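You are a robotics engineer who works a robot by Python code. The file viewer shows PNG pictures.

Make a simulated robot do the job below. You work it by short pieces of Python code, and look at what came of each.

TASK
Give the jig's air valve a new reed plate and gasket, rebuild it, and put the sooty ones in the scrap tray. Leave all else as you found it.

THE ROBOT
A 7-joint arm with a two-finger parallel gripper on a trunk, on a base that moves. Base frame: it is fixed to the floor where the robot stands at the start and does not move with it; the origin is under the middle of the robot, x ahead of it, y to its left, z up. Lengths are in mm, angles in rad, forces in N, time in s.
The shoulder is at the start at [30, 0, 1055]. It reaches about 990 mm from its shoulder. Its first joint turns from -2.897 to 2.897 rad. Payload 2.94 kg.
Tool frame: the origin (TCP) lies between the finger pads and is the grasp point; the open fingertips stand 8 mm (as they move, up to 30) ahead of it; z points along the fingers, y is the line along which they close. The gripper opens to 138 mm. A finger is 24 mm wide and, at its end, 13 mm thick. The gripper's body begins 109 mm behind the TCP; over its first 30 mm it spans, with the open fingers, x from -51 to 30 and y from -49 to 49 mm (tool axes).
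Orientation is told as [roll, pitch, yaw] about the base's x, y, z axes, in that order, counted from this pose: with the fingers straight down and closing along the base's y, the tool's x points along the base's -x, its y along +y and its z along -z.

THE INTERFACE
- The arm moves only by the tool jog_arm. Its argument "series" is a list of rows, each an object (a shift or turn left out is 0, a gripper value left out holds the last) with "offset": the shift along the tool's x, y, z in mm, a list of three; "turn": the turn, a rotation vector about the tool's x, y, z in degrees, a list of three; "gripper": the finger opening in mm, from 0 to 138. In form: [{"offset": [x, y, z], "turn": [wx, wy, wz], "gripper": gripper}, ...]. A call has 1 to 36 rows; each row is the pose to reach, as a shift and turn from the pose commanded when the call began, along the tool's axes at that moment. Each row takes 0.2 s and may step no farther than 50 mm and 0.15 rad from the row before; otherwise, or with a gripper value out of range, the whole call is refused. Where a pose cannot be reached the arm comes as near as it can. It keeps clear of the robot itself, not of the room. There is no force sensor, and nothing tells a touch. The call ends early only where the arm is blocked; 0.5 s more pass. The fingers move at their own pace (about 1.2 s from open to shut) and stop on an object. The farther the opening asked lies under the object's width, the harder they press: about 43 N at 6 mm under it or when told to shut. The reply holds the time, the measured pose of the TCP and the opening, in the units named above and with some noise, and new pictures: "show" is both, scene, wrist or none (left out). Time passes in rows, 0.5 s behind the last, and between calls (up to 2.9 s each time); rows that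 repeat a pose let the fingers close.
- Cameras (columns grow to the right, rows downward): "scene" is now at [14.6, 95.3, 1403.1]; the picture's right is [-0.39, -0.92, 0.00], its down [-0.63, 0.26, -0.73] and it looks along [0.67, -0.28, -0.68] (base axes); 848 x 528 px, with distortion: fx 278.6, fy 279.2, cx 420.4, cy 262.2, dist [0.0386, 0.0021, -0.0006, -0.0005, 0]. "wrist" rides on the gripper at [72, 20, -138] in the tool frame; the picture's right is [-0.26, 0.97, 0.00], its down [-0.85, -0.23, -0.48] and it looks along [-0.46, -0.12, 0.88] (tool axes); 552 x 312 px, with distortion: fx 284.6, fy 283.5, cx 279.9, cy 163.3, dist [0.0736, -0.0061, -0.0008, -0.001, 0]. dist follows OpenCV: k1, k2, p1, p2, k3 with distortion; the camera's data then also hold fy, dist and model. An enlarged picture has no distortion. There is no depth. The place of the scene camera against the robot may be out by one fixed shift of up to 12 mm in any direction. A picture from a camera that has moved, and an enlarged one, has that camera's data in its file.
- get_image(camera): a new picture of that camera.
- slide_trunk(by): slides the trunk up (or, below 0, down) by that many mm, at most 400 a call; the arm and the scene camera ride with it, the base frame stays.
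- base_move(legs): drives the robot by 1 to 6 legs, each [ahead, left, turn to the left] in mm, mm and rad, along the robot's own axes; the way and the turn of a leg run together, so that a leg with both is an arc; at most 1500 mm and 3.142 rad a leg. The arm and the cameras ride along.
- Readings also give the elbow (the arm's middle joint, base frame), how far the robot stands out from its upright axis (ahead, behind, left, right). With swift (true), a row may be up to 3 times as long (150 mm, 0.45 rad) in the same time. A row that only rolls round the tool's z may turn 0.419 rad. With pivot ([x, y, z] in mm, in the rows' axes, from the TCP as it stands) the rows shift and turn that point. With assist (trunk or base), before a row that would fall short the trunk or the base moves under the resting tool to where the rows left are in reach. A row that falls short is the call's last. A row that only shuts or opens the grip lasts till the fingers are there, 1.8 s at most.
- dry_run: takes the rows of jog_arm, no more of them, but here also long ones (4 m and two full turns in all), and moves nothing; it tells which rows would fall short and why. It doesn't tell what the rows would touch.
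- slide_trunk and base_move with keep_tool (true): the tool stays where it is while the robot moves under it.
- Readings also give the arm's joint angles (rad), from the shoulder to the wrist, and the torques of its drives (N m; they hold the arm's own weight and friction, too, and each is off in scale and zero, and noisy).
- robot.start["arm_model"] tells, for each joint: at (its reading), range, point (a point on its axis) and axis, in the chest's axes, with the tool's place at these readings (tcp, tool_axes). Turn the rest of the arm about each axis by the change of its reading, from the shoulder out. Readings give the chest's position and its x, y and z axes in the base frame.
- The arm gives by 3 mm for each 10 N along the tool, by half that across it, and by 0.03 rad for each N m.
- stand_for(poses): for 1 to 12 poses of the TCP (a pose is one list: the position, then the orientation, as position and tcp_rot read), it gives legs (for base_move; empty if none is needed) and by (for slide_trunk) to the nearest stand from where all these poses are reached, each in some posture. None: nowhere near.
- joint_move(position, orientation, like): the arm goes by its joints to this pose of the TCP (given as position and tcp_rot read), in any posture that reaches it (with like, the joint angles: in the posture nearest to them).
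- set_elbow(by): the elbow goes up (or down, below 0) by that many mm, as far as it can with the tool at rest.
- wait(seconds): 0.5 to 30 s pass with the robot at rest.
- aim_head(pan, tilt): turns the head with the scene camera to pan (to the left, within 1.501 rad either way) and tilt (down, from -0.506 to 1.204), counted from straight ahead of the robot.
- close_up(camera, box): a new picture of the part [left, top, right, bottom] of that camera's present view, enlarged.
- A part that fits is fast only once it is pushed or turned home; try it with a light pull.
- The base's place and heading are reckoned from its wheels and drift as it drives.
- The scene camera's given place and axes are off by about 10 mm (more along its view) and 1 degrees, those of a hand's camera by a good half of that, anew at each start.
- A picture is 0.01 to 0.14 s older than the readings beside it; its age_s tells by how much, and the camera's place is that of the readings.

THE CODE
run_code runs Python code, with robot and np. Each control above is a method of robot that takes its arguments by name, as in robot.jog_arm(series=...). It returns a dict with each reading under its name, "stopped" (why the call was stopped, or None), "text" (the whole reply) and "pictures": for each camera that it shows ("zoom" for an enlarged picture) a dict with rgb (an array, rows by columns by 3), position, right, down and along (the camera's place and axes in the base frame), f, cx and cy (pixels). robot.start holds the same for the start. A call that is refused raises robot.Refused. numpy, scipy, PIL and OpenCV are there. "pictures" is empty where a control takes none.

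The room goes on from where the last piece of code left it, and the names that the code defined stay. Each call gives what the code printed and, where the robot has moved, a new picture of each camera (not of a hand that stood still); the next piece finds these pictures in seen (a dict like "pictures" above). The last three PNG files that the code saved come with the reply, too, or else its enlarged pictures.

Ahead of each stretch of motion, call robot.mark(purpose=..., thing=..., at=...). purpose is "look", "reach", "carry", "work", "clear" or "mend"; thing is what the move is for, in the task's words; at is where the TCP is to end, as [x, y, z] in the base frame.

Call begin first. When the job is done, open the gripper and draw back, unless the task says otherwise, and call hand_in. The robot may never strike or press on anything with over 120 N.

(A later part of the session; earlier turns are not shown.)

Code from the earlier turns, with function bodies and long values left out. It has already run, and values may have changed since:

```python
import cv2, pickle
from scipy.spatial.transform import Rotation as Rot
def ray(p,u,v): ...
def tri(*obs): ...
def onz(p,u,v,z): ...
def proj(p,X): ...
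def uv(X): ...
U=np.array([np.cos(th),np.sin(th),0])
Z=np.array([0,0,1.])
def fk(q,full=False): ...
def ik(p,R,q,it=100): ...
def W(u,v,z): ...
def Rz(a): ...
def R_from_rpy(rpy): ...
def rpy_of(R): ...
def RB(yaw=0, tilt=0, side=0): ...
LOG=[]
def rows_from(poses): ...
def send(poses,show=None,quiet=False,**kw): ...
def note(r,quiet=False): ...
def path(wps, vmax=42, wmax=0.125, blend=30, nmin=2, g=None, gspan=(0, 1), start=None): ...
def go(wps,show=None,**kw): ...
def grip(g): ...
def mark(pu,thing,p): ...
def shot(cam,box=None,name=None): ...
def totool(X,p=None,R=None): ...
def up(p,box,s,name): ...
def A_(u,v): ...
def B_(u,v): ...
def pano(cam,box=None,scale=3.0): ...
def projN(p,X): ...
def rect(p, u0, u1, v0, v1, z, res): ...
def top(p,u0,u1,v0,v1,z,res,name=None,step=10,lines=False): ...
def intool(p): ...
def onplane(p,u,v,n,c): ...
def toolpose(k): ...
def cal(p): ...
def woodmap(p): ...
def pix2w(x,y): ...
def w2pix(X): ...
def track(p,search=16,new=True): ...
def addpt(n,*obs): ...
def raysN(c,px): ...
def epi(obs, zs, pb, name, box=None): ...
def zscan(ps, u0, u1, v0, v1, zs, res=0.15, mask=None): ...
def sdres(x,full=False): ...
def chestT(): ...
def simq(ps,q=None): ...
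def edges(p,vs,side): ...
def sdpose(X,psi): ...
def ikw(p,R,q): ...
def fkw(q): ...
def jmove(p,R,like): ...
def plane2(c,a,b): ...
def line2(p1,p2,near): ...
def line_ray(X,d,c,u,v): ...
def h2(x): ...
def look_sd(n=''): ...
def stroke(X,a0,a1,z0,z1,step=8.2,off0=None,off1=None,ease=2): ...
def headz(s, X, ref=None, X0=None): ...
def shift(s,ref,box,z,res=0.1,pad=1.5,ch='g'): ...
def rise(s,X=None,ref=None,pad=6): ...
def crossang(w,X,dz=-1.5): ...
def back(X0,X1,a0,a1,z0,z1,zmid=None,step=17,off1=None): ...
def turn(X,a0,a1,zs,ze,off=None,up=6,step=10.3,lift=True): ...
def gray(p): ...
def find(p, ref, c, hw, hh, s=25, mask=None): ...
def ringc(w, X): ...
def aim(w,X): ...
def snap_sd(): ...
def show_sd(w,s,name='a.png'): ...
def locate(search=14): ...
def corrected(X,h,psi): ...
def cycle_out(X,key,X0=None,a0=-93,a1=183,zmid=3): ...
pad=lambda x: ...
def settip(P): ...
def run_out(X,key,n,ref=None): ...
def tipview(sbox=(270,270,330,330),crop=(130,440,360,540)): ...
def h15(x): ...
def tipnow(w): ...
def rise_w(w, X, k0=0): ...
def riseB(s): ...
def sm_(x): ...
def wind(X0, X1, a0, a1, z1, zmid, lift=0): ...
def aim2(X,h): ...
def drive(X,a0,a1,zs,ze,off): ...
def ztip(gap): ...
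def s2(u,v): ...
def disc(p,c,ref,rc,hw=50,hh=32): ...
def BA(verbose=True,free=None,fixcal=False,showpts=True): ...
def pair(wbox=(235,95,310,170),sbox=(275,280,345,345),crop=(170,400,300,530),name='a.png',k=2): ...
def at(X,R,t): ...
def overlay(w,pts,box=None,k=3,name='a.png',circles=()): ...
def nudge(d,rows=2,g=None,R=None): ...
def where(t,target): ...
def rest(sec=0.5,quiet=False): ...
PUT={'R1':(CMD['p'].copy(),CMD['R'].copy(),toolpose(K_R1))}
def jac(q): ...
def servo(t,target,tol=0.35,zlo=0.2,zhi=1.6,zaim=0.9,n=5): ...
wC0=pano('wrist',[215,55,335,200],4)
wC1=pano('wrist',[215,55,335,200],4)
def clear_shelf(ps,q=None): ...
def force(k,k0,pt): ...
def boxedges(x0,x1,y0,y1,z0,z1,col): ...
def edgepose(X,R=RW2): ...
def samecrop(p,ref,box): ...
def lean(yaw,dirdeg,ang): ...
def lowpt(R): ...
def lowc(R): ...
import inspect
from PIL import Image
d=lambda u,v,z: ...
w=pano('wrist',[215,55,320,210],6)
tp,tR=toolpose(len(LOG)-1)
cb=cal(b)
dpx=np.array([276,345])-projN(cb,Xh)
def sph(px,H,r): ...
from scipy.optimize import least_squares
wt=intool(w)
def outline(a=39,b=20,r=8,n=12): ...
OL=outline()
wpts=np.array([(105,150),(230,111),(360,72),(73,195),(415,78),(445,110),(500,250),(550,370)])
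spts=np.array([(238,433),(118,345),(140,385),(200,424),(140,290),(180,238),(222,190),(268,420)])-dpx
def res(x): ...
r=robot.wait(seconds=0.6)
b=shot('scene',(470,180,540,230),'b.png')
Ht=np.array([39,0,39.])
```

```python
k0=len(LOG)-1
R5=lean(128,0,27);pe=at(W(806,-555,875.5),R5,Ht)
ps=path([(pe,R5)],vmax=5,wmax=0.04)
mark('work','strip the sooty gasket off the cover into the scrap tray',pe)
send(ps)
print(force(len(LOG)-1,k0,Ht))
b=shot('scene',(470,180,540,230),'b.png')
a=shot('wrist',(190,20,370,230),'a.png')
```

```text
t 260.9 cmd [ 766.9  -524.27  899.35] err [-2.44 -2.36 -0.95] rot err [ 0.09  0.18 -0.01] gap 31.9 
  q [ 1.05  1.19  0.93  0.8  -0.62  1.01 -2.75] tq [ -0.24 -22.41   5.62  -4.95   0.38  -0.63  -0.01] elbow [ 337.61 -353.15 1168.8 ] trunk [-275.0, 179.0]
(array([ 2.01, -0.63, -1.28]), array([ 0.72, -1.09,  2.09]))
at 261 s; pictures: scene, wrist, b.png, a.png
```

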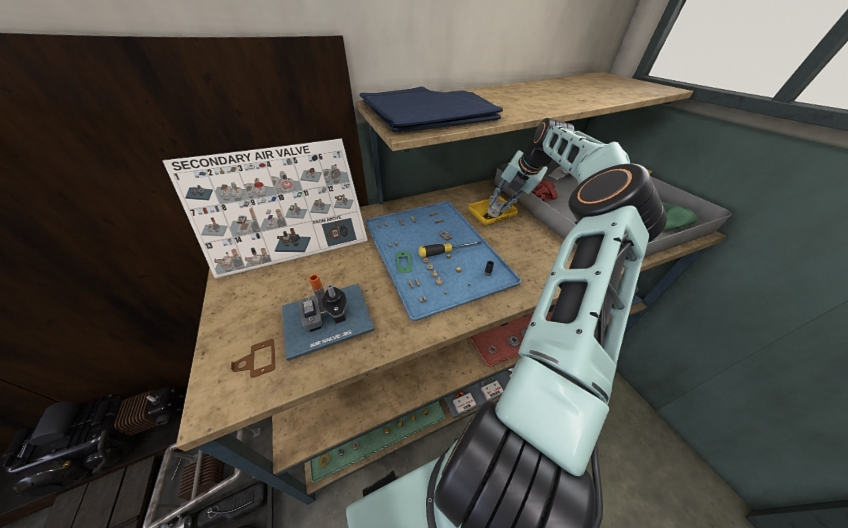

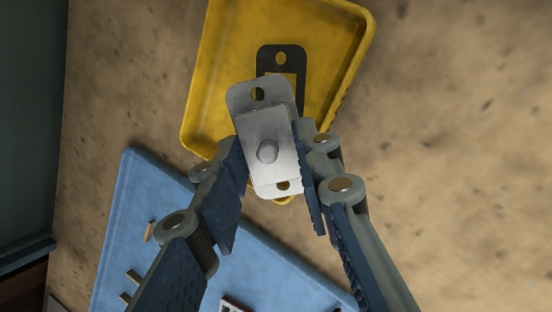

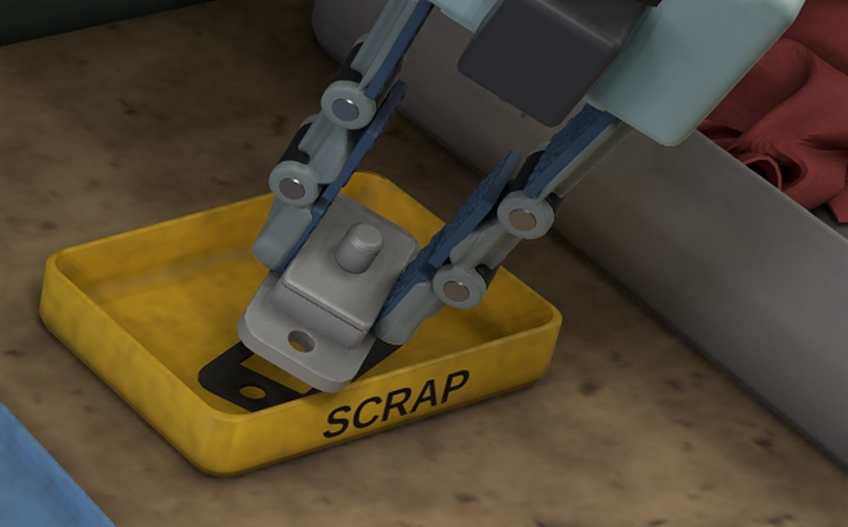

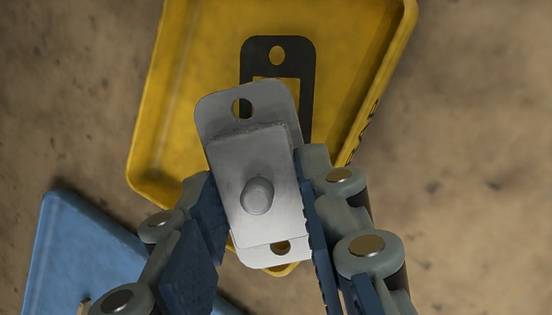

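```python
sB=pano('scene',[220,195,530,385],3)
top(cal(sB),440,860,-460,320,823,0.7,'a.png',step=50)
s=pano('scene',[285,285,345,335],6)
Image.fromarray(s['rgb']).save('b.png')
```

```text
at 261 s; pictures: a.png, b.png
```

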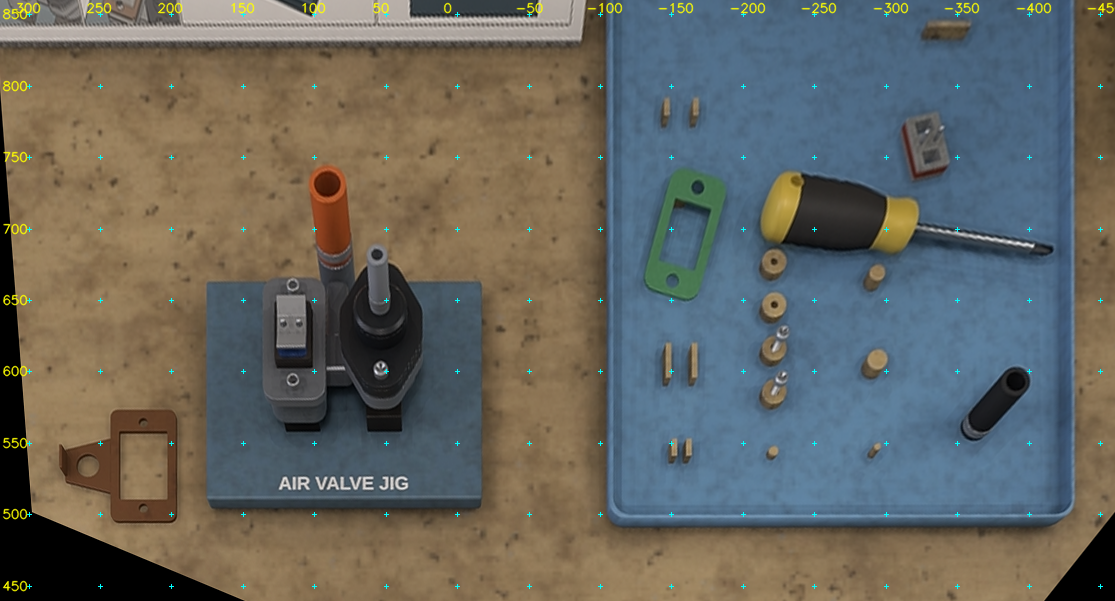

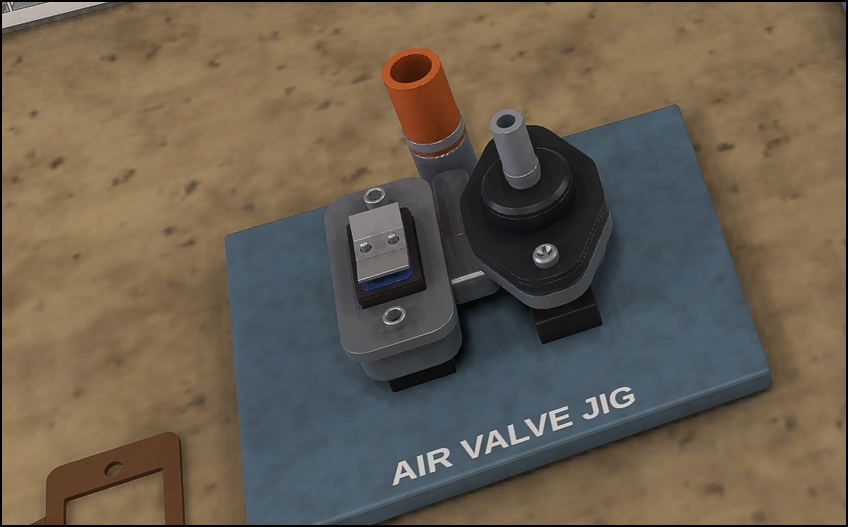

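```python
PC=W(600,-61,858.3)
ps=path([(W(735,-500,935),lean(120,0,25)),(W(630,-250,965),lean(50,0,8)),(W(600,-68,915),RB(0)),(PC+10*Z,RB(0))],blend=45,wmax=0.14)
ps+=path([(PC,RB(0))],vmax=5,start=(PC+10*Z,RB(0)))
m,qs=clear_shelf(ps);print(len(ps),m,qs[:,7:].max(0),np.round(qs[-1],2))
mark('carry','cover',PC)
send(ps)
PUT['cover']=dict(p=PC.copy(),R=RB(0))
wP=locate(10);print(uv(toolpose(len(LOG)-1)[0]))
w=pano('wrist',[215,55,320,210],6);Image.fromarray(w['rgb']).save('c.png')
s=pano('scene',[355,275,415,325],6);Image.fromarray(s['rgb']).save('b.png')
```

```text
24 34.5 [0. 0.] [ 0.37  0.51  0.48  1.92 -0.33  0.79  0.29  0.    0.  ]
t 266.0 cmd [600.  -61.  858.3] err [1.28 0.18 6.  ] rot err [ 0.1   0.27 -0.25] gap 31.9 
  q [ 0.38  0.51  0.49  1.91 -0.32  0.81  0.29] tq [-0.22 -9.56  0.85 -2.2  -0.21  0.51  0.09] elbow [ 335.32 -127.99 1354.7 ] trunk [-275.0, 179.0]
[600.05 -61.12 863.58]
at 266 s; pictures: scene, wrist, c.png, b.png
```

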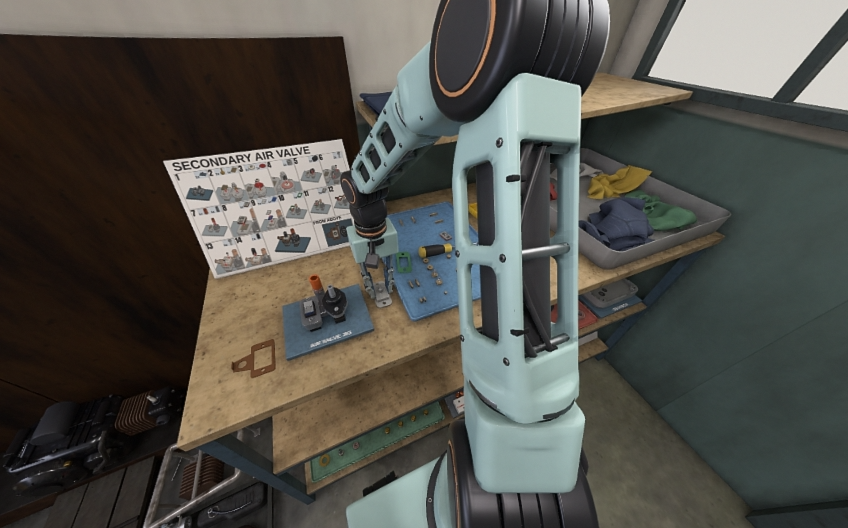

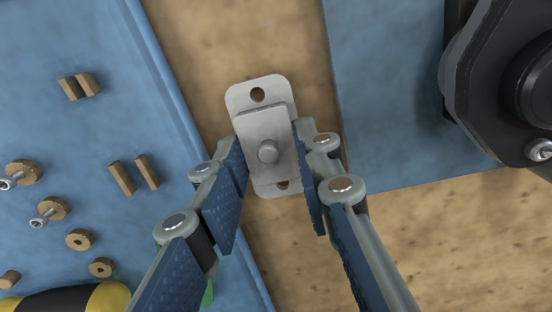

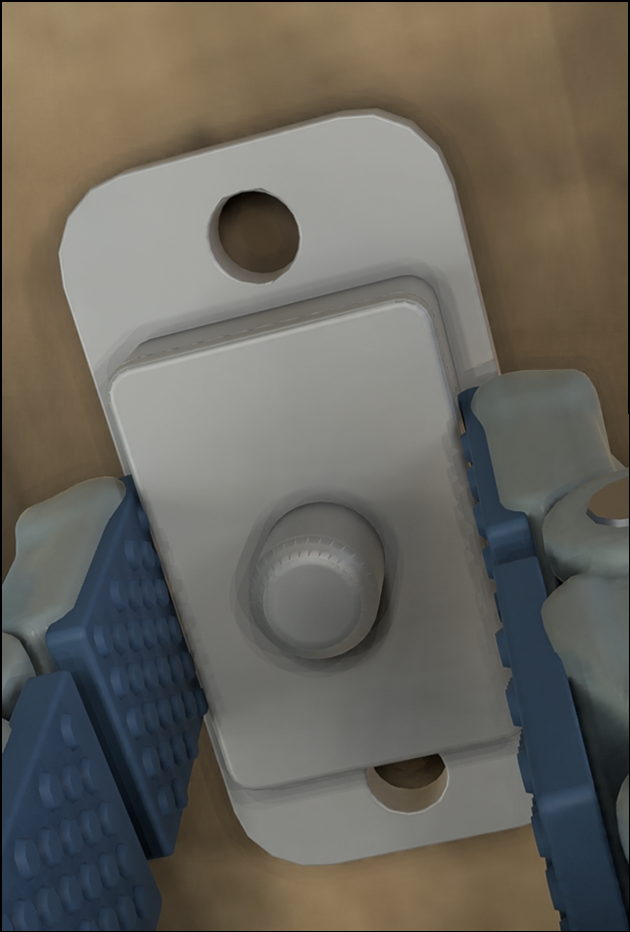

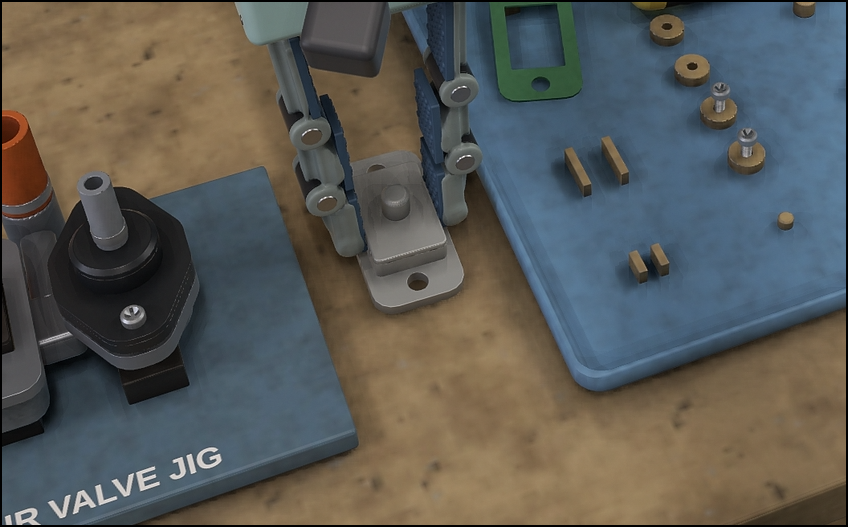

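```python
cw,cs=cal(w),cal(s)
for nm,a_,b_ in(('near hole',(254,235),(418,281)),('far hole',(408,783),(377,169)),('nipple',(312,602),(395,196))):
    X,e=tri((cw,*a_),(cs,*b_));print(nm,uv(X),e)
print(force(len(LOG)-1,len(LOG)-1,Ht))
z=shot('scene',(372,290,396,310),'a.png')
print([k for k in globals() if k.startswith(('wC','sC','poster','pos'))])
zp=shot('scene',(290,196,340,226),'b.png')
```

```text
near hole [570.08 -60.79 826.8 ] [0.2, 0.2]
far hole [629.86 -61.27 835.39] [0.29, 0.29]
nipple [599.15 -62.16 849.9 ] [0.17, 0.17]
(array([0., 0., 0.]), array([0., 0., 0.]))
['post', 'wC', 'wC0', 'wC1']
at 266 s; pictures: a.png, b.png
```

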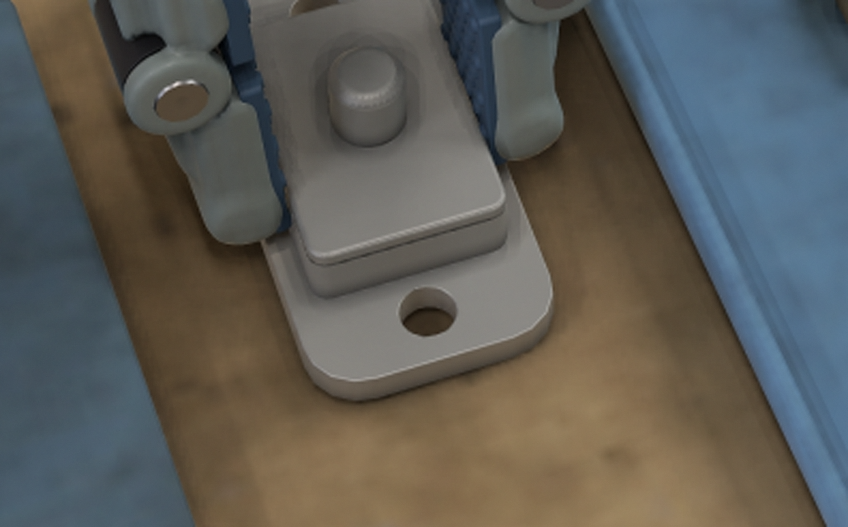

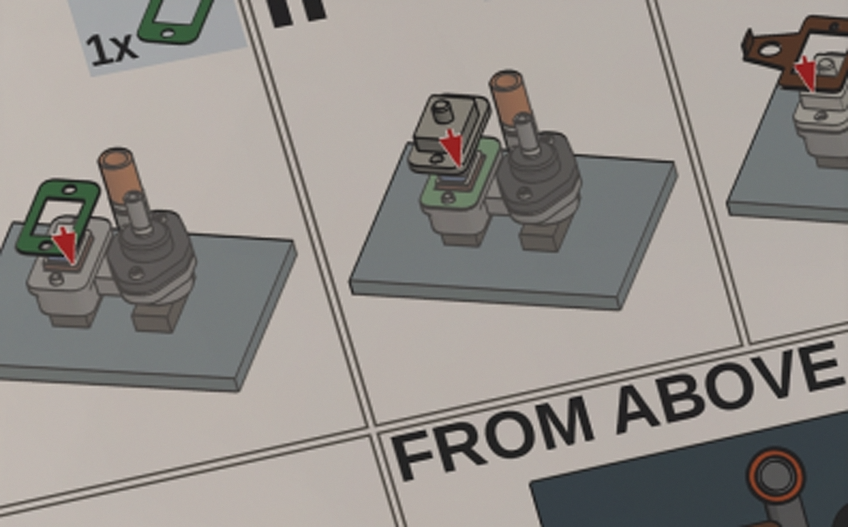

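```python
def retool(p,x0,x1,y0,y1,z,res=0.12):
    xs=x1-np.arange(int((x1-x0)/res)+1)*res;ys=y0+np.arange(int((y1-y0)/res)+1)*res
    X=np.stack(np.broadcast_arrays(xs[:,None],ys[None,:],z),-1).astype(float)
    m=np.nan_to_num(projN(intool(p),X),nan=-1e4).astype(np.float32)
    return cv2.remap(p['rgb'],m[...,0],m[...,1],cv2.INTER_CUBIC)
def gridtool(im,x0,x1,y0,y1,res=0.12,step=10):
    im=im.copy()
    for x in np.arange(np.ceil(x0/step)*step,x1+.01,step):
        cv2.putText(im,'%g'%x,(2,int((x1-x)/res)+4),0,0.42,(255,255,0),1,cv2.LINE_AA)
        for y in np.arange(np.ceil(y0/step)*step,y1+.01,step): cv2.drawMarker(im,(int(round((y-y0)/res)),int(round((x1-x)/res))),(0,255,255),cv2.MARKER_CROSS,5,1)
    for y in np.arange(np.ceil(y0/step)*step,y1+.01,step): cv2.putText(im,'%g'%y,(int((y-y0)/res)-8,12),0,0.42,(255,255,0),1,cv2.LINE_AA)
    return im
ims_=[gridtool(retool(p,-45,45,-25,25,34),-45,45,-25,25) for p in (wC0,wC1,w)]
Image.fromarray(np.hstack(ims_)).save('a.png')
print([ (p['log'],p['f']) for p in (wC0,wC1,w)])
```

```text
[(71, 1143.5), (72, 1143.5), (83, 1714.2)]
at 266 s; pictures: a.png
```

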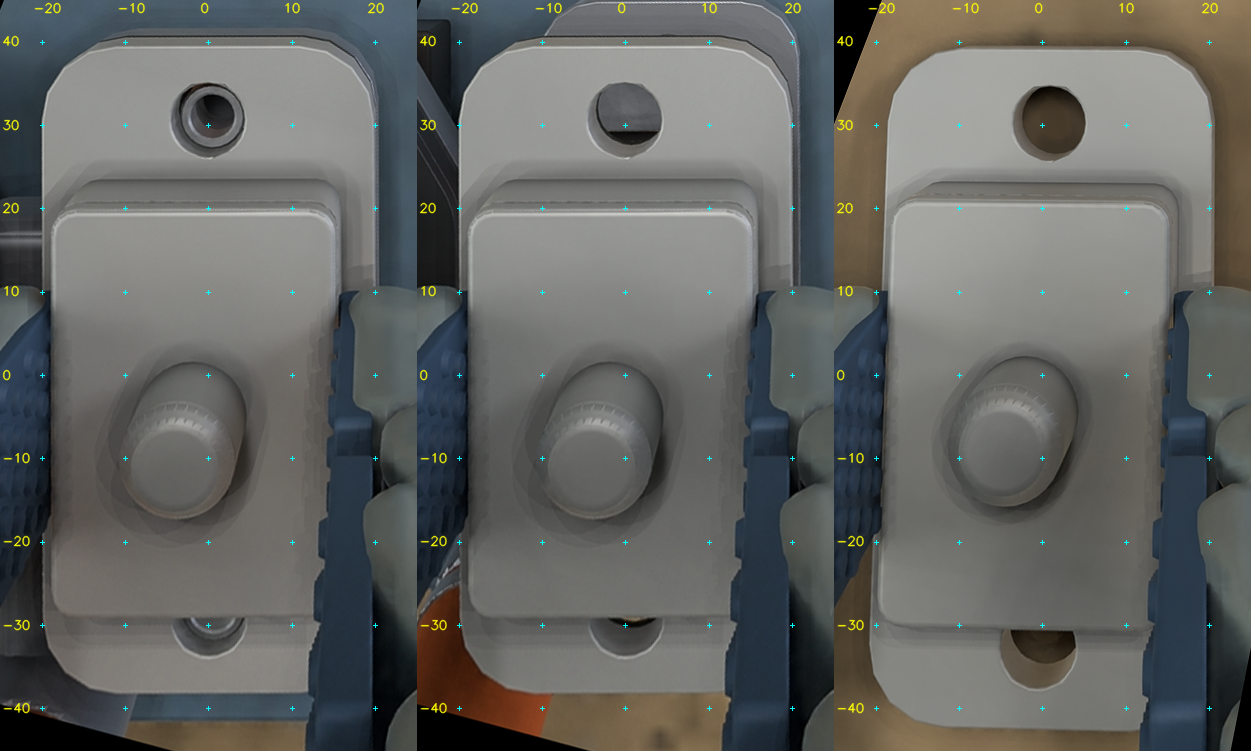

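```python
VC=W(579.4,106.4,0)
pH=VC+945*Z
mark('clear','cover',PC+60*Z)
ps=[(PC+2*Z,RB(0),44),(PC+3*Z,RB(0),44),(PC+4*Z,RB(0),44)]
send(ps+path([(PC+50*Z,RB(0))],start=(PC+4*Z,RB(0)),vmax=30)[:0],quiet=True)
mark('reach','reed stop',pH)
ps=path([(W(598,-58,978),RB(0)),(W(580,104,978),RB(0)),(pH,RB(0))],blend=28,g=30,gspan=(0.4,1))
print([np.round(uv(p[0])).tolist() for p in ps])
send(ps)
wS0=locate(10);print(uv(toolpose(len(LOG)-1)[0]))
wS=pano('wrist',[235,70,320,150],6);Image.fromarray(wS['rgb']).save('c.png')
sS=pano('scene',[300,298,324,326],6);Image.fromarray(sS['rgb']).save('b.png')
top(cal(wS),540,620,80,132,880,0.1,'a.png')
```

```text
[[600.0, -61.0, 872.0], [599.0, -60.0, 901.0], [599.0, -59.0, 940.0], [597.0, -51.0, 972.0], [594.0, -18.0, 978.0], [589.0, 21.0, 978.0], [585.0, 59.0, 978.0], [581.0, 97.0, 974.0], [580.0, 106.0, 955.0], [579.0, 106.0, 945.0]]
t 269.2 cmd [579.4 106.4 945. ] err [-0.45  0.91  1.3 ] rot err [-0.05  0.02 -0.2 ] gap 29.9 
  q [ 0.11  0.42  0.62  1.79 -0.28  1.02  0.63] tq [  0.52 -13.14   2.79  -5.79   0.    -0.02  -0.03] elbow [ 318.37  -69.76 1375.3 ] trunk [-275.0, 179.0]
[579.05 106.8  945.18]
at 269 s; pictures: scene, wrist, c.png, b.png, a.png
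```

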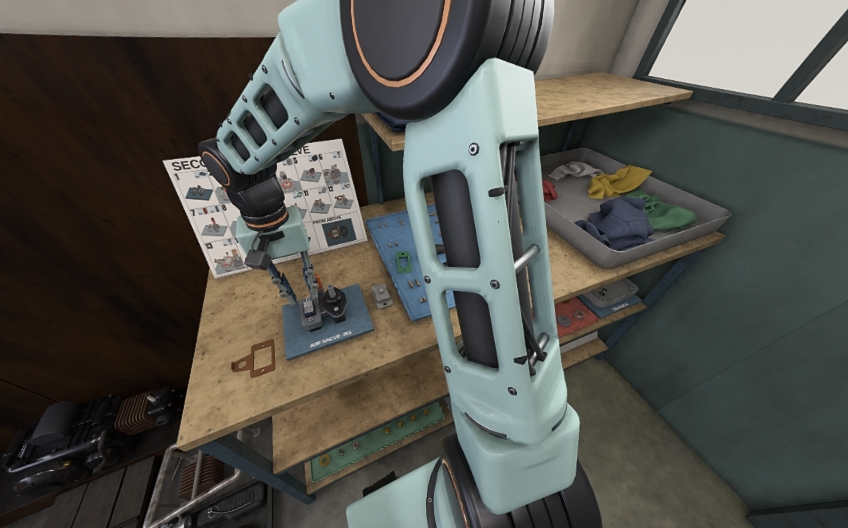

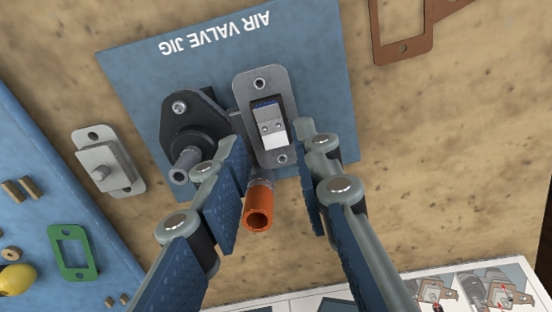

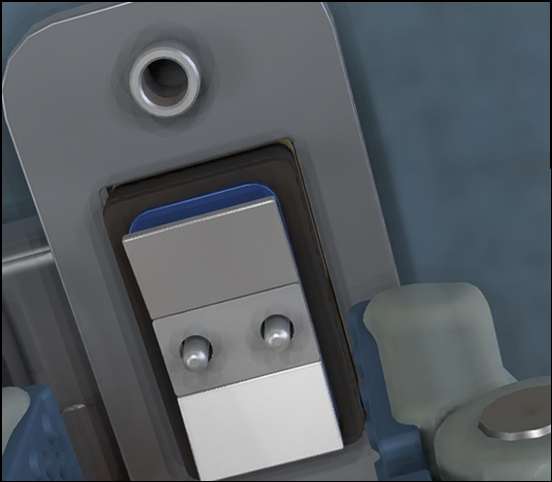

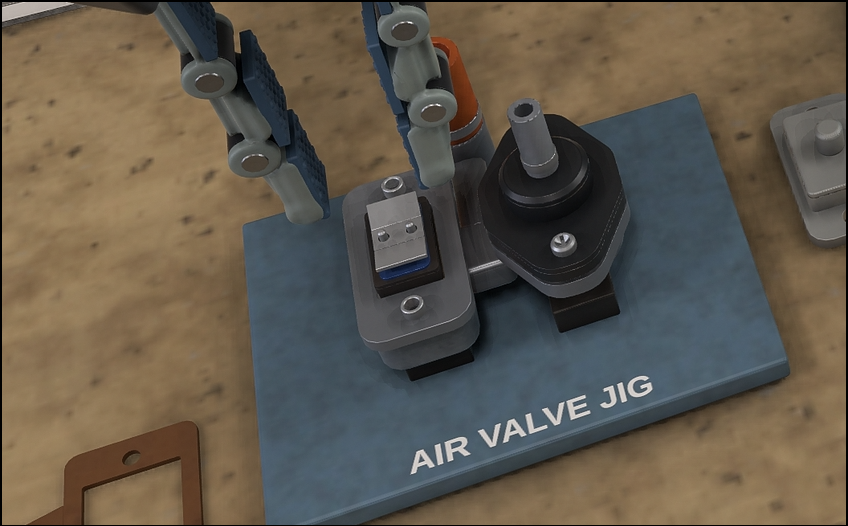

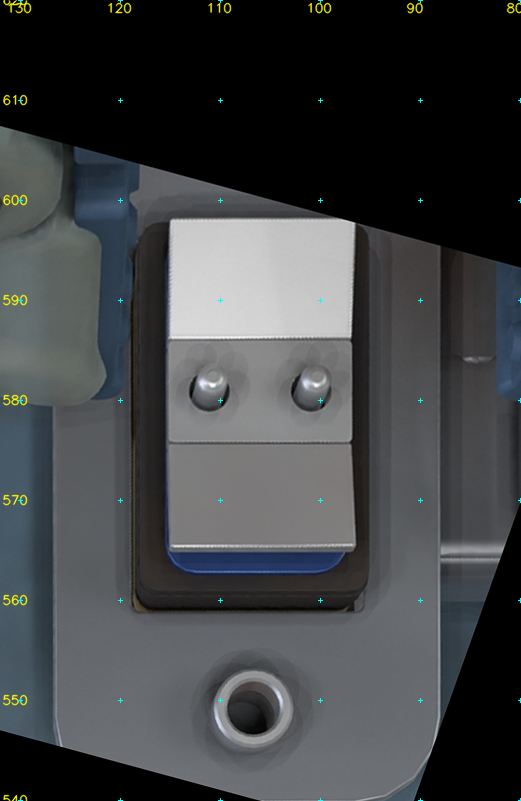

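```python
cw,cs=cal(wS),cal(sS)
x0,y0,k=350,170,6
Image.fromarray(cv2.resize(sS['rgb'][y0:y0+150,x0:x0+110],None,fx=k,fy=k,interpolation=cv2.INTER_CUBIC)).save('b.png')
g=(np.clip(wS['rgb'][120:420,90:390]/255.,0,1)**0.7*255).astype(np.uint8)
Image.fromarray(cv2.resize(g,None,fx=3,fy=3,interpolation=cv2.INTER_CUBIC)).save('c.png')
for nm,a_,b_ in(('stop near -v',(124,238),(429,257)),('stop near +v',(274,201),(375,270)),('stop far -v',(200,480),(416,193)),('stop far +v',(343,447),(367,204)),('pin -v',(197,360),(411,226)),('pin +v',(278,339),(383,232)),('dowel',(164,83),(412,303))):
    X,e=tri((cw,*a_),(cs,*b_));print(nm,uv(X),e)
wf=pano('wrist',[55,60,115,112],6) if False else None
top(cal(wP),525,625,-180,-130,830,0.15,'a.png')
```

```text
stop near -v [564.56  97.24 882.46] [0.03, 0.03]
stop near +v [564.07 115.57 885.02] [0.18, 0.18]
stop far -v [595.68  97.42 884.23] [0.21, 0.21]
stop far +v [595.64 115.24 885.67] [0.27, 0.27]
pin -v [580.79 101.34 883.57] [0.05, 0.05]
pin +v [580.36 111.27 885.1 ] [0.24, 0.24]
dowel [549.73 106.32 878.02] [0.09, 0.09]
at 269 s; pictures: b.png, c.png, a.png
```

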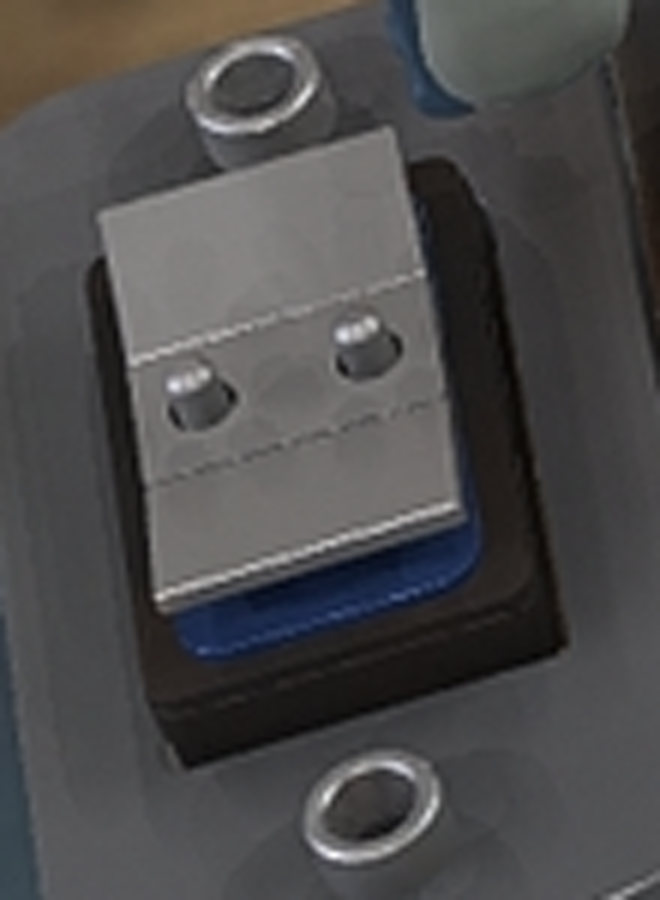

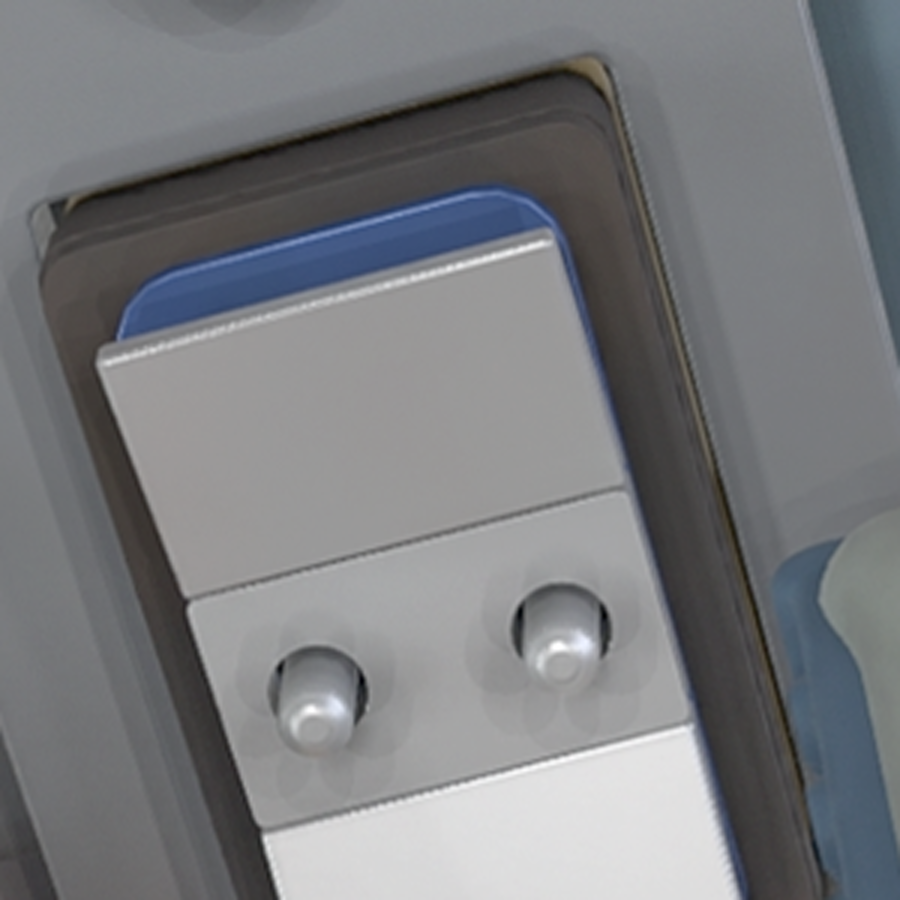

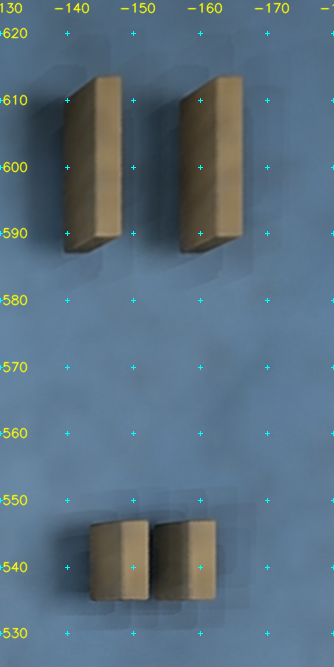

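```python
S_=lambda x,y:(350+(x+.5)/6-.5,170+(y+.5)/6-.5)
W_=lambda x,y:(90+(x+.5)/3-.5,120+(y+.5)/3-.5)
for nm,a_,b_ in(('near -v',(100,362),(462,503)),('near +v',(552,241),(155,598)),('foldn -v',(188,600),(446,398)),('foldn +v',(622,488),(146,485)),('foldf -v',(262,828),(425,273)),('foldf +v',(692,722),(128,364)),('pin -v',(313,728),(357,327)),('pin +v',(559,666),(187,377))):
    X,e=tri((cw,*W_(*a_)),(cs,*S_(*b_)));print(nm,uv(X),e)
def edge(wa,sa):
    o1,d1=ray(cw,*W_(*wa));o2,d2=ray(cs,*S_(*sa))
    o1,o2=uv(o1),uv(o2);d1=np.array([d1@U,d1[2]]);d2=np.array([d2@U,d2[2]])
    t=np.linalg.solve(np.c_[d1,-d2],o2[[0,2]]-o1[[0,2]]);return o1[[0,2]]+d1*t[0]
print('reed',edge((330,228),(335,621)),'plate',edge((325,187),(350,650)),'flange',edge((320,125),(376,709)),'stop',edge((326,301),(308,550)))
print('dowel near',uv(tri((cw,165,81),(cs,*S_(373,807)))[0]))
# rests
sR=pano('scene',[398,272,432,306],6);cr=cal(sR)
im=np.hstack([top(cal(wP),528,620,-172,-136,z,0.15) for z in (830,833)]+[top(cr,528,620,-172,-136,z,0.15) for z in (830,833)])
Image.fromarray(im).save('a.png')
```

```text
near -v [564.02  97.49 885.36] [0.1, 0.1]
near +v [563.91 115.45 885.44] [0.02, 0.02]
foldn -v [574.75  97.59 882.97] [0.04, 0.04]
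foldn +v [574.62 115.35 883.43] [0.06, 0.06]
foldf -v [584.69  97.56 883.45] [0.08, 0.08]
foldf +v [584.91 115.46 883.07] [0.02, 0.02]
pin -v [580.03 101.41 885.89] [0.21, 0.21]
pin +v [580.01 111.49 886.01] [0.26, 0.26]
reed [562.77 879.79] plate [561.61 878.13] flange [560.37 873.51] stop [563.86 885.61]
dowel near [549.6  106.48 877.66]
at 269 s; pictures: a.png
```

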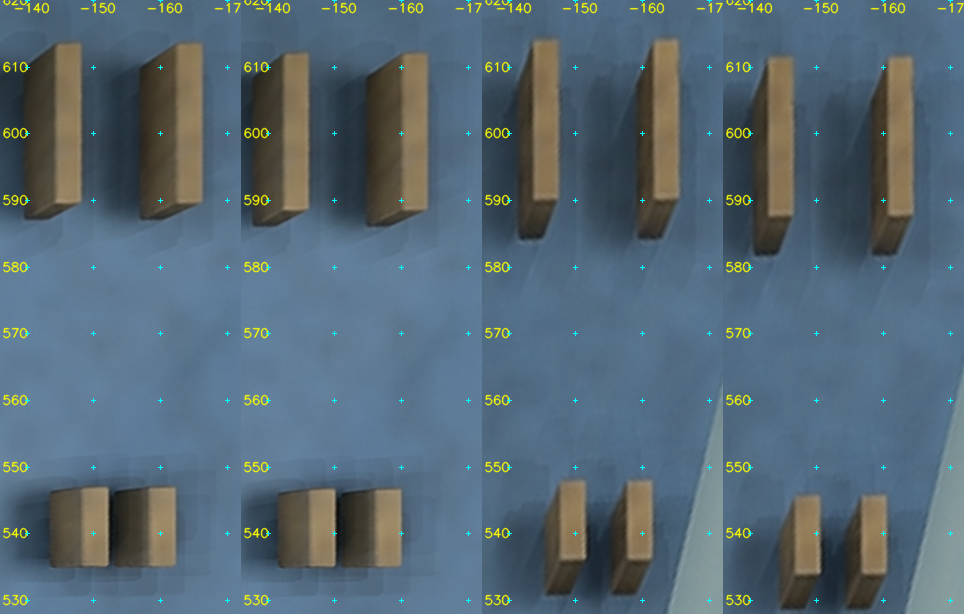

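```python
print('reed right edge',uv(onz(cs,*S_(480,540),880.3)),uv(onz(cs,*S_(428,215),880.3)),'left',uv(onz(cw,*W_(600,370),880.3)))
SC=W(579.8,106.45,0)
RF=W(540.8,-154.0,831.5);RE=W(600.7,-154.0,831.5)
p1=SC+918*Z
mark('reach','reed stop and reed',SC+908*Z)
send(path([(p1,RB(0))],vmax=14,g=21))
E=where(np.zeros(3),p1)
w=pano('wrist',[235,75,320,190],6);Image.fromarray(w['rgb']).save('c.png')
s=pano('scene',[300,298,324,326],6);Image.fromarray(cv2.resize(s['rgb'][120:340,310:490],None,fx=4,fy=4,interpolation=cv2.INTER_CUBIC)).save('b.png')
Image.fromarray(gridtool(retool(w,-25,25,-22,22,uv(E)[2]-883.2,0.08),-25,25,-22,22,0.08,5)).save('a.png')
```

```text
reed right edge [565.15  97.49 880.3 ] [592.24  97.18 880.3 ] left [570.82 115.46 880.3 ]
t 270.3 cmd [579.8  106.45 918.  ] err [0.32 0.01 0.3 ] rot err [-0.05  0.02 -0.2 ] gap 20.9 
  q [ 0.09  0.46  0.6   1.82 -0.31  0.96  0.65] tq [ -0.08 -13.28   2.43  -5.19  -0.1    0.     0.07] elbow [ 329.22  -68.85 1364.4 ] trunk [-275.0, 179.0]
  off target [-0.76  0.06  0.5 ]
at 270 s; pictures: scene, wrist, c.png, b.png, a.png
```

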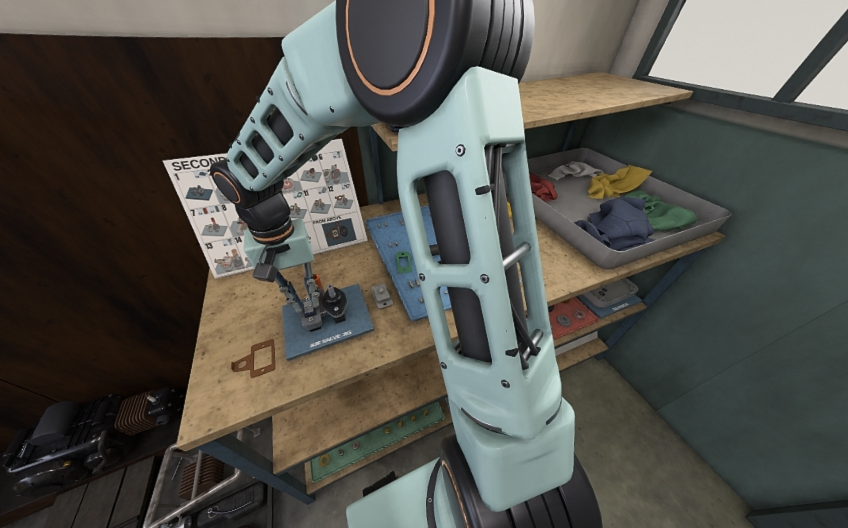

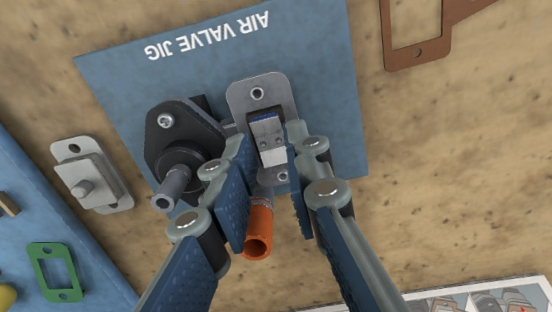

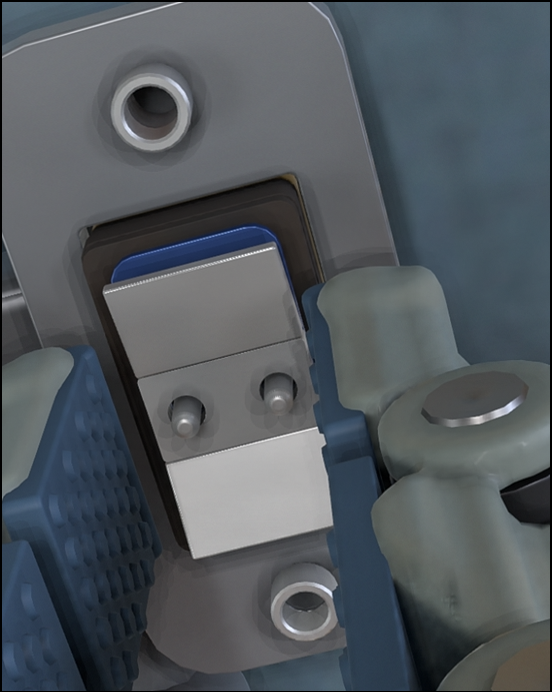

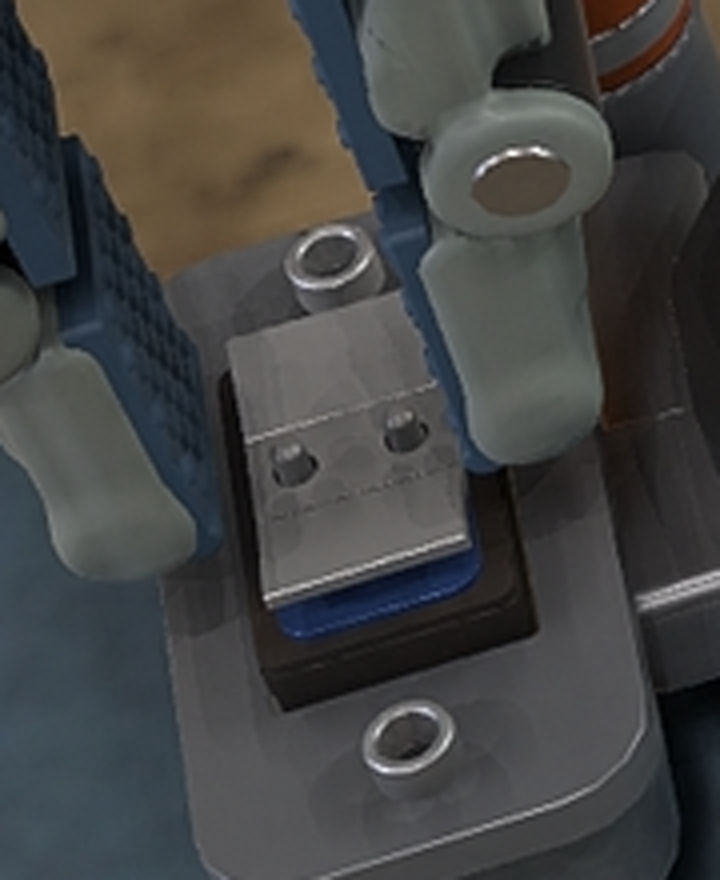

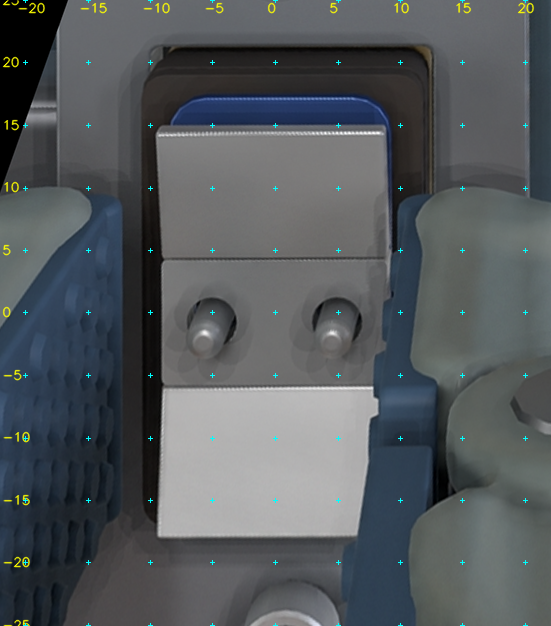

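```python
k0=len(LOG)-1
p2=SC+906.7*Z+0.4*U
ps=path([(p2,RB(0))],vmax=4)
ps+=[(p2,RB(0),None),(p2,RB(0),12)]
send(ps)
print(force(len(LOG)-1,k0,np.array([0,0,29.])))
E=where(np.zeros(3),p2)
def closepics(z,box=(-25,25,-22,22),sb=(120,340,310,490)):
    w=pano('wrist',[235,75,320,190],6)
    s=pano('scene',[300,298,324,326],6);b=cv2.resize(s['rgb'][sb[0]:sb[1],sb[2]:sb[3]],None,fx=3,fy=3,interpolation=cv2.INTER_CUBIC)
    a=gridtool(retool(w,*box,z,0.08),*box,0.08,5);Hh=max(a.shape[0],b.shape[0]);pad=lambda x:np.pad(x,((0,Hh-x.shape[0]),(0,0),(0,0)))
    Image.fromarray(np.hstack([pad(a),pad(b)])).save('a.png');return w,s
wG0,sG0=closepics(uv(E)[2]-883.2)
```

```text
t 272.7 cmd [580.2  106.45 906.7 ] err [-0.02  0.14  2.4 ] rot err [-0.02 -0.05 -0.2 ] gap 18.1 
  q [ 0.09  0.47  0.59  1.83 -0.32  0.93  0.65] tq [ -0.16 -12.42   2.26  -4.21  -0.15   0.     0.05] elbow [ 332.22  -67.43 1364.7 ] trunk [-275.0, 179.0]
(array([0.08, 0.02, 2.67]), array([-0.07,  0.04, -2.67]))
  off target [-1.31 -0.23  1.88]
at 273 s; pictures: scene, wrist, a.png
```

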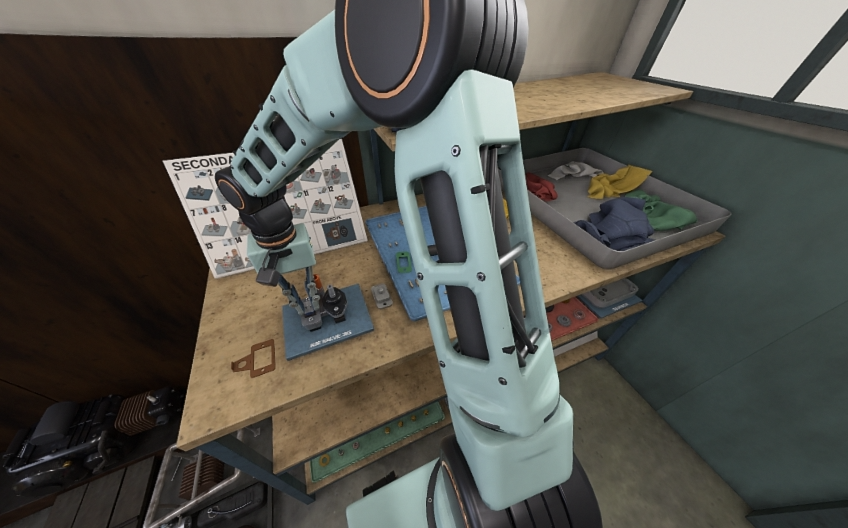

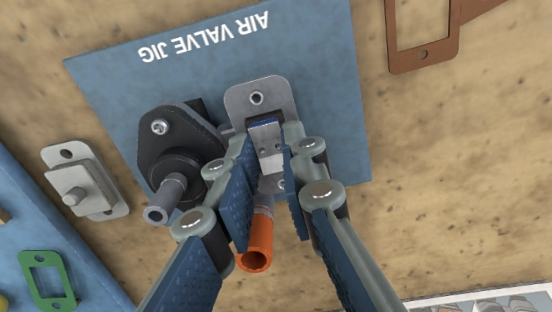

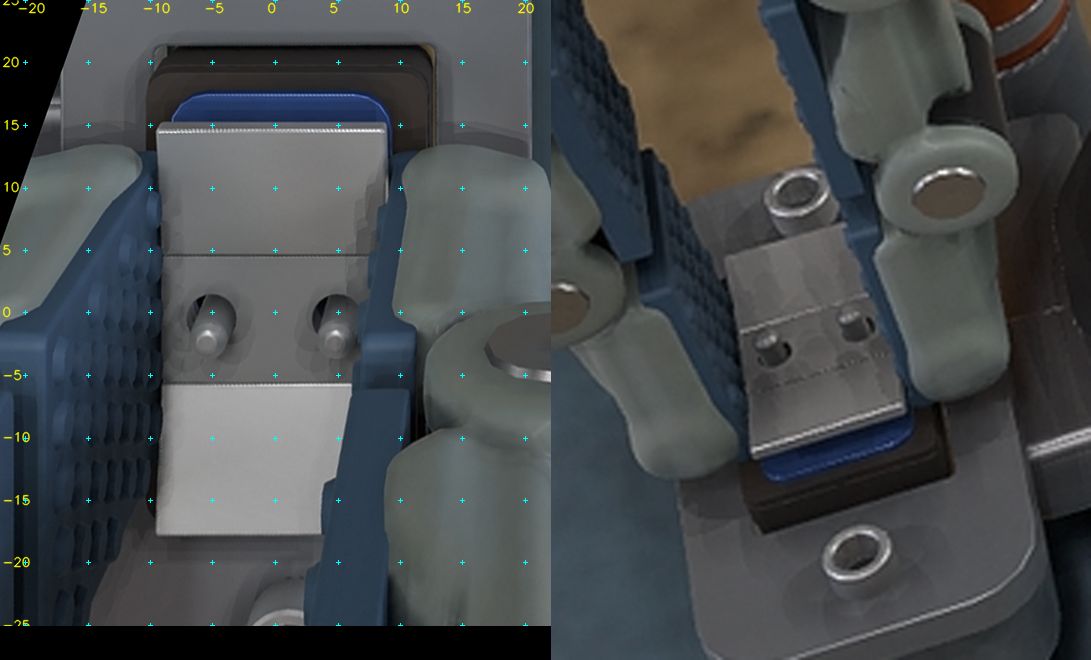

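```python
p3=SC+922*Z+0.4*U
mark('carry','reed stop and reed',RF+31*Z)
send(path([(p3,RB(0))],vmax=5))
E=where(np.zeros(3),p3)
wG1,sG1=closepics(25.4)
```

```text
t 274.0 cmd [580.2  106.45 922.  ] err [-0.91 -0.61  1.1 ] rot err [-0.02 -0.05 -0.2 ] gap 18.1 
  q [ 0.09  0.45  0.6   1.82 -0.3   0.96  0.64] tq [  0.09 -13.45   2.65  -5.54  -0.07   0.11   0.03] elbow [ 328.23  -68.47 1363.9 ] trunk [-275.0, 179.0]
  off target [-0.27 -0.4  -0.2 ]
at 274 s; pictures: scene, wrist, a.png
```

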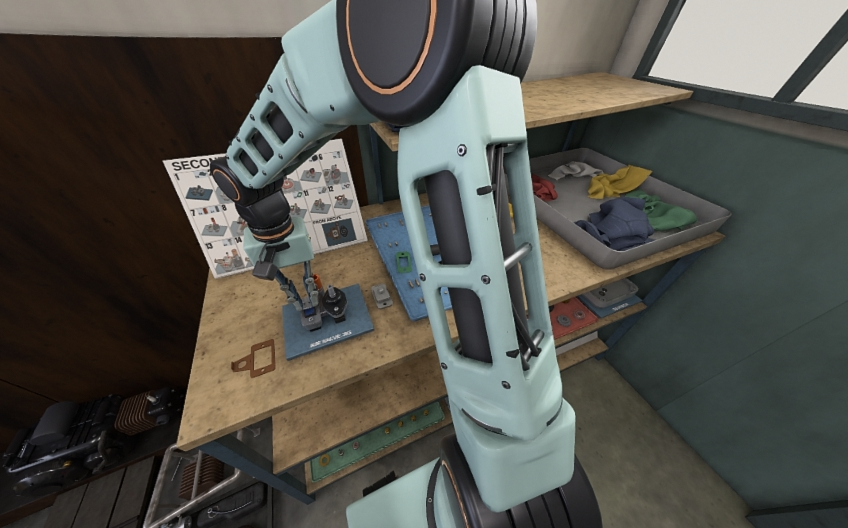

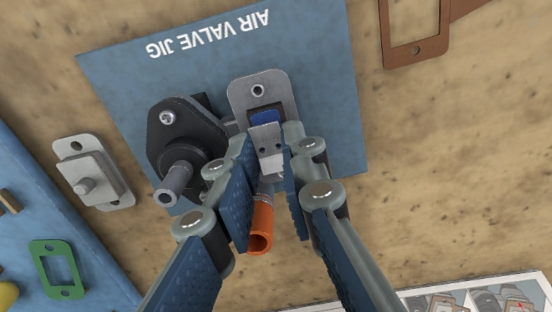

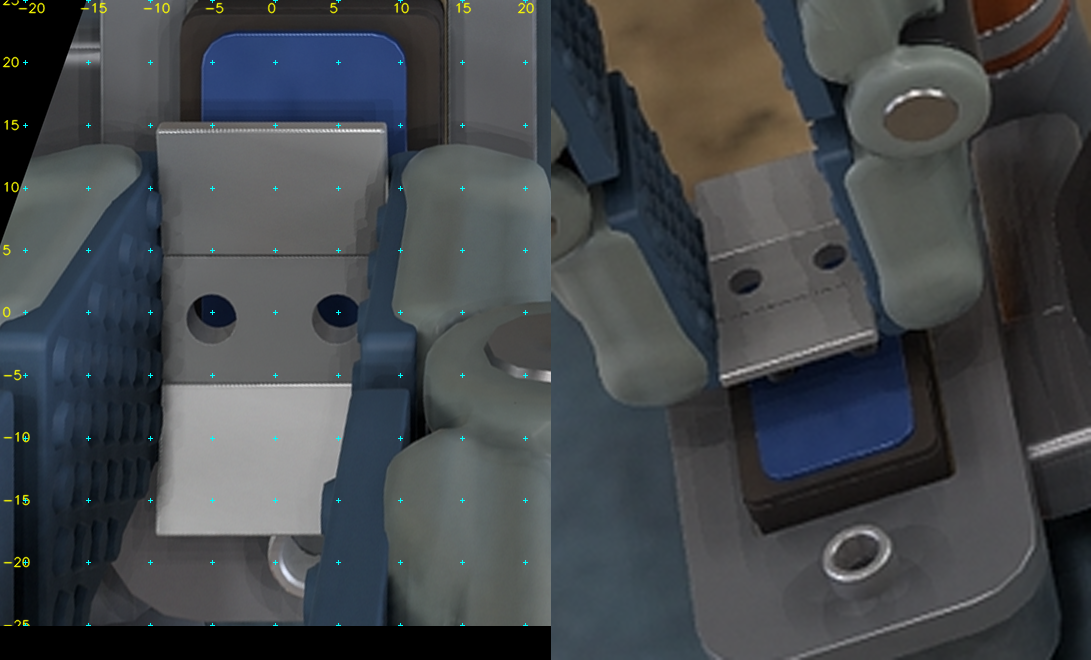

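```python
PS=W(620,218,848.6)
mark('carry','reed stop',PS)
k0=len(LOG)-1
ps=path([(W(586,125,934),RB(0)),(W(618,214,915),RB(0)),(PS+8*Z,RB(0))],blend=30,vmax=36)
ps+=path([(PS,RB(0))],vmax=4,start=(PS+8*Z,RB(0)))
send(ps)
print(force(len(LOG)-1,k0,np.array([0,0,29.])))
E=where(np.zeros(3),PS)
PUT['stop']=dict(p=PS.copy(),R=RB(0),act=toolpose(len(LOG)-1))
s=pano('scene',[298,298,326,326],6);sRe=s
Image.fromarray(cv2.resize(s['rgb'][160:340,330:480],None,fx=5,fy=5,interpolation=cv2.INTER_CUBIC)).save('b.png')
```

```text
t 276.6 cmd [620.  218.  848.6] err [-1.37  0.13  2.6 ] rot err [-0.13 -0.01 -0.2 ] gap 18.1 
  q [-0.19  0.76  0.54  1.53 -0.44  0.97  0.85] tq [ -0.44 -16.94   3.47  -5.41  -0.05   0.12   0.05] elbow [ 407.66   -3.45 1297.8 ] trunk [-275.0, 179.0]
(array([ 0.82, -0.34, -4.46]), array([-0.89, -0.02,  4.46]))
  off target [-1.33 -0.69  1.77]
at 277 s; pictures: scene, wrist, b.png
```

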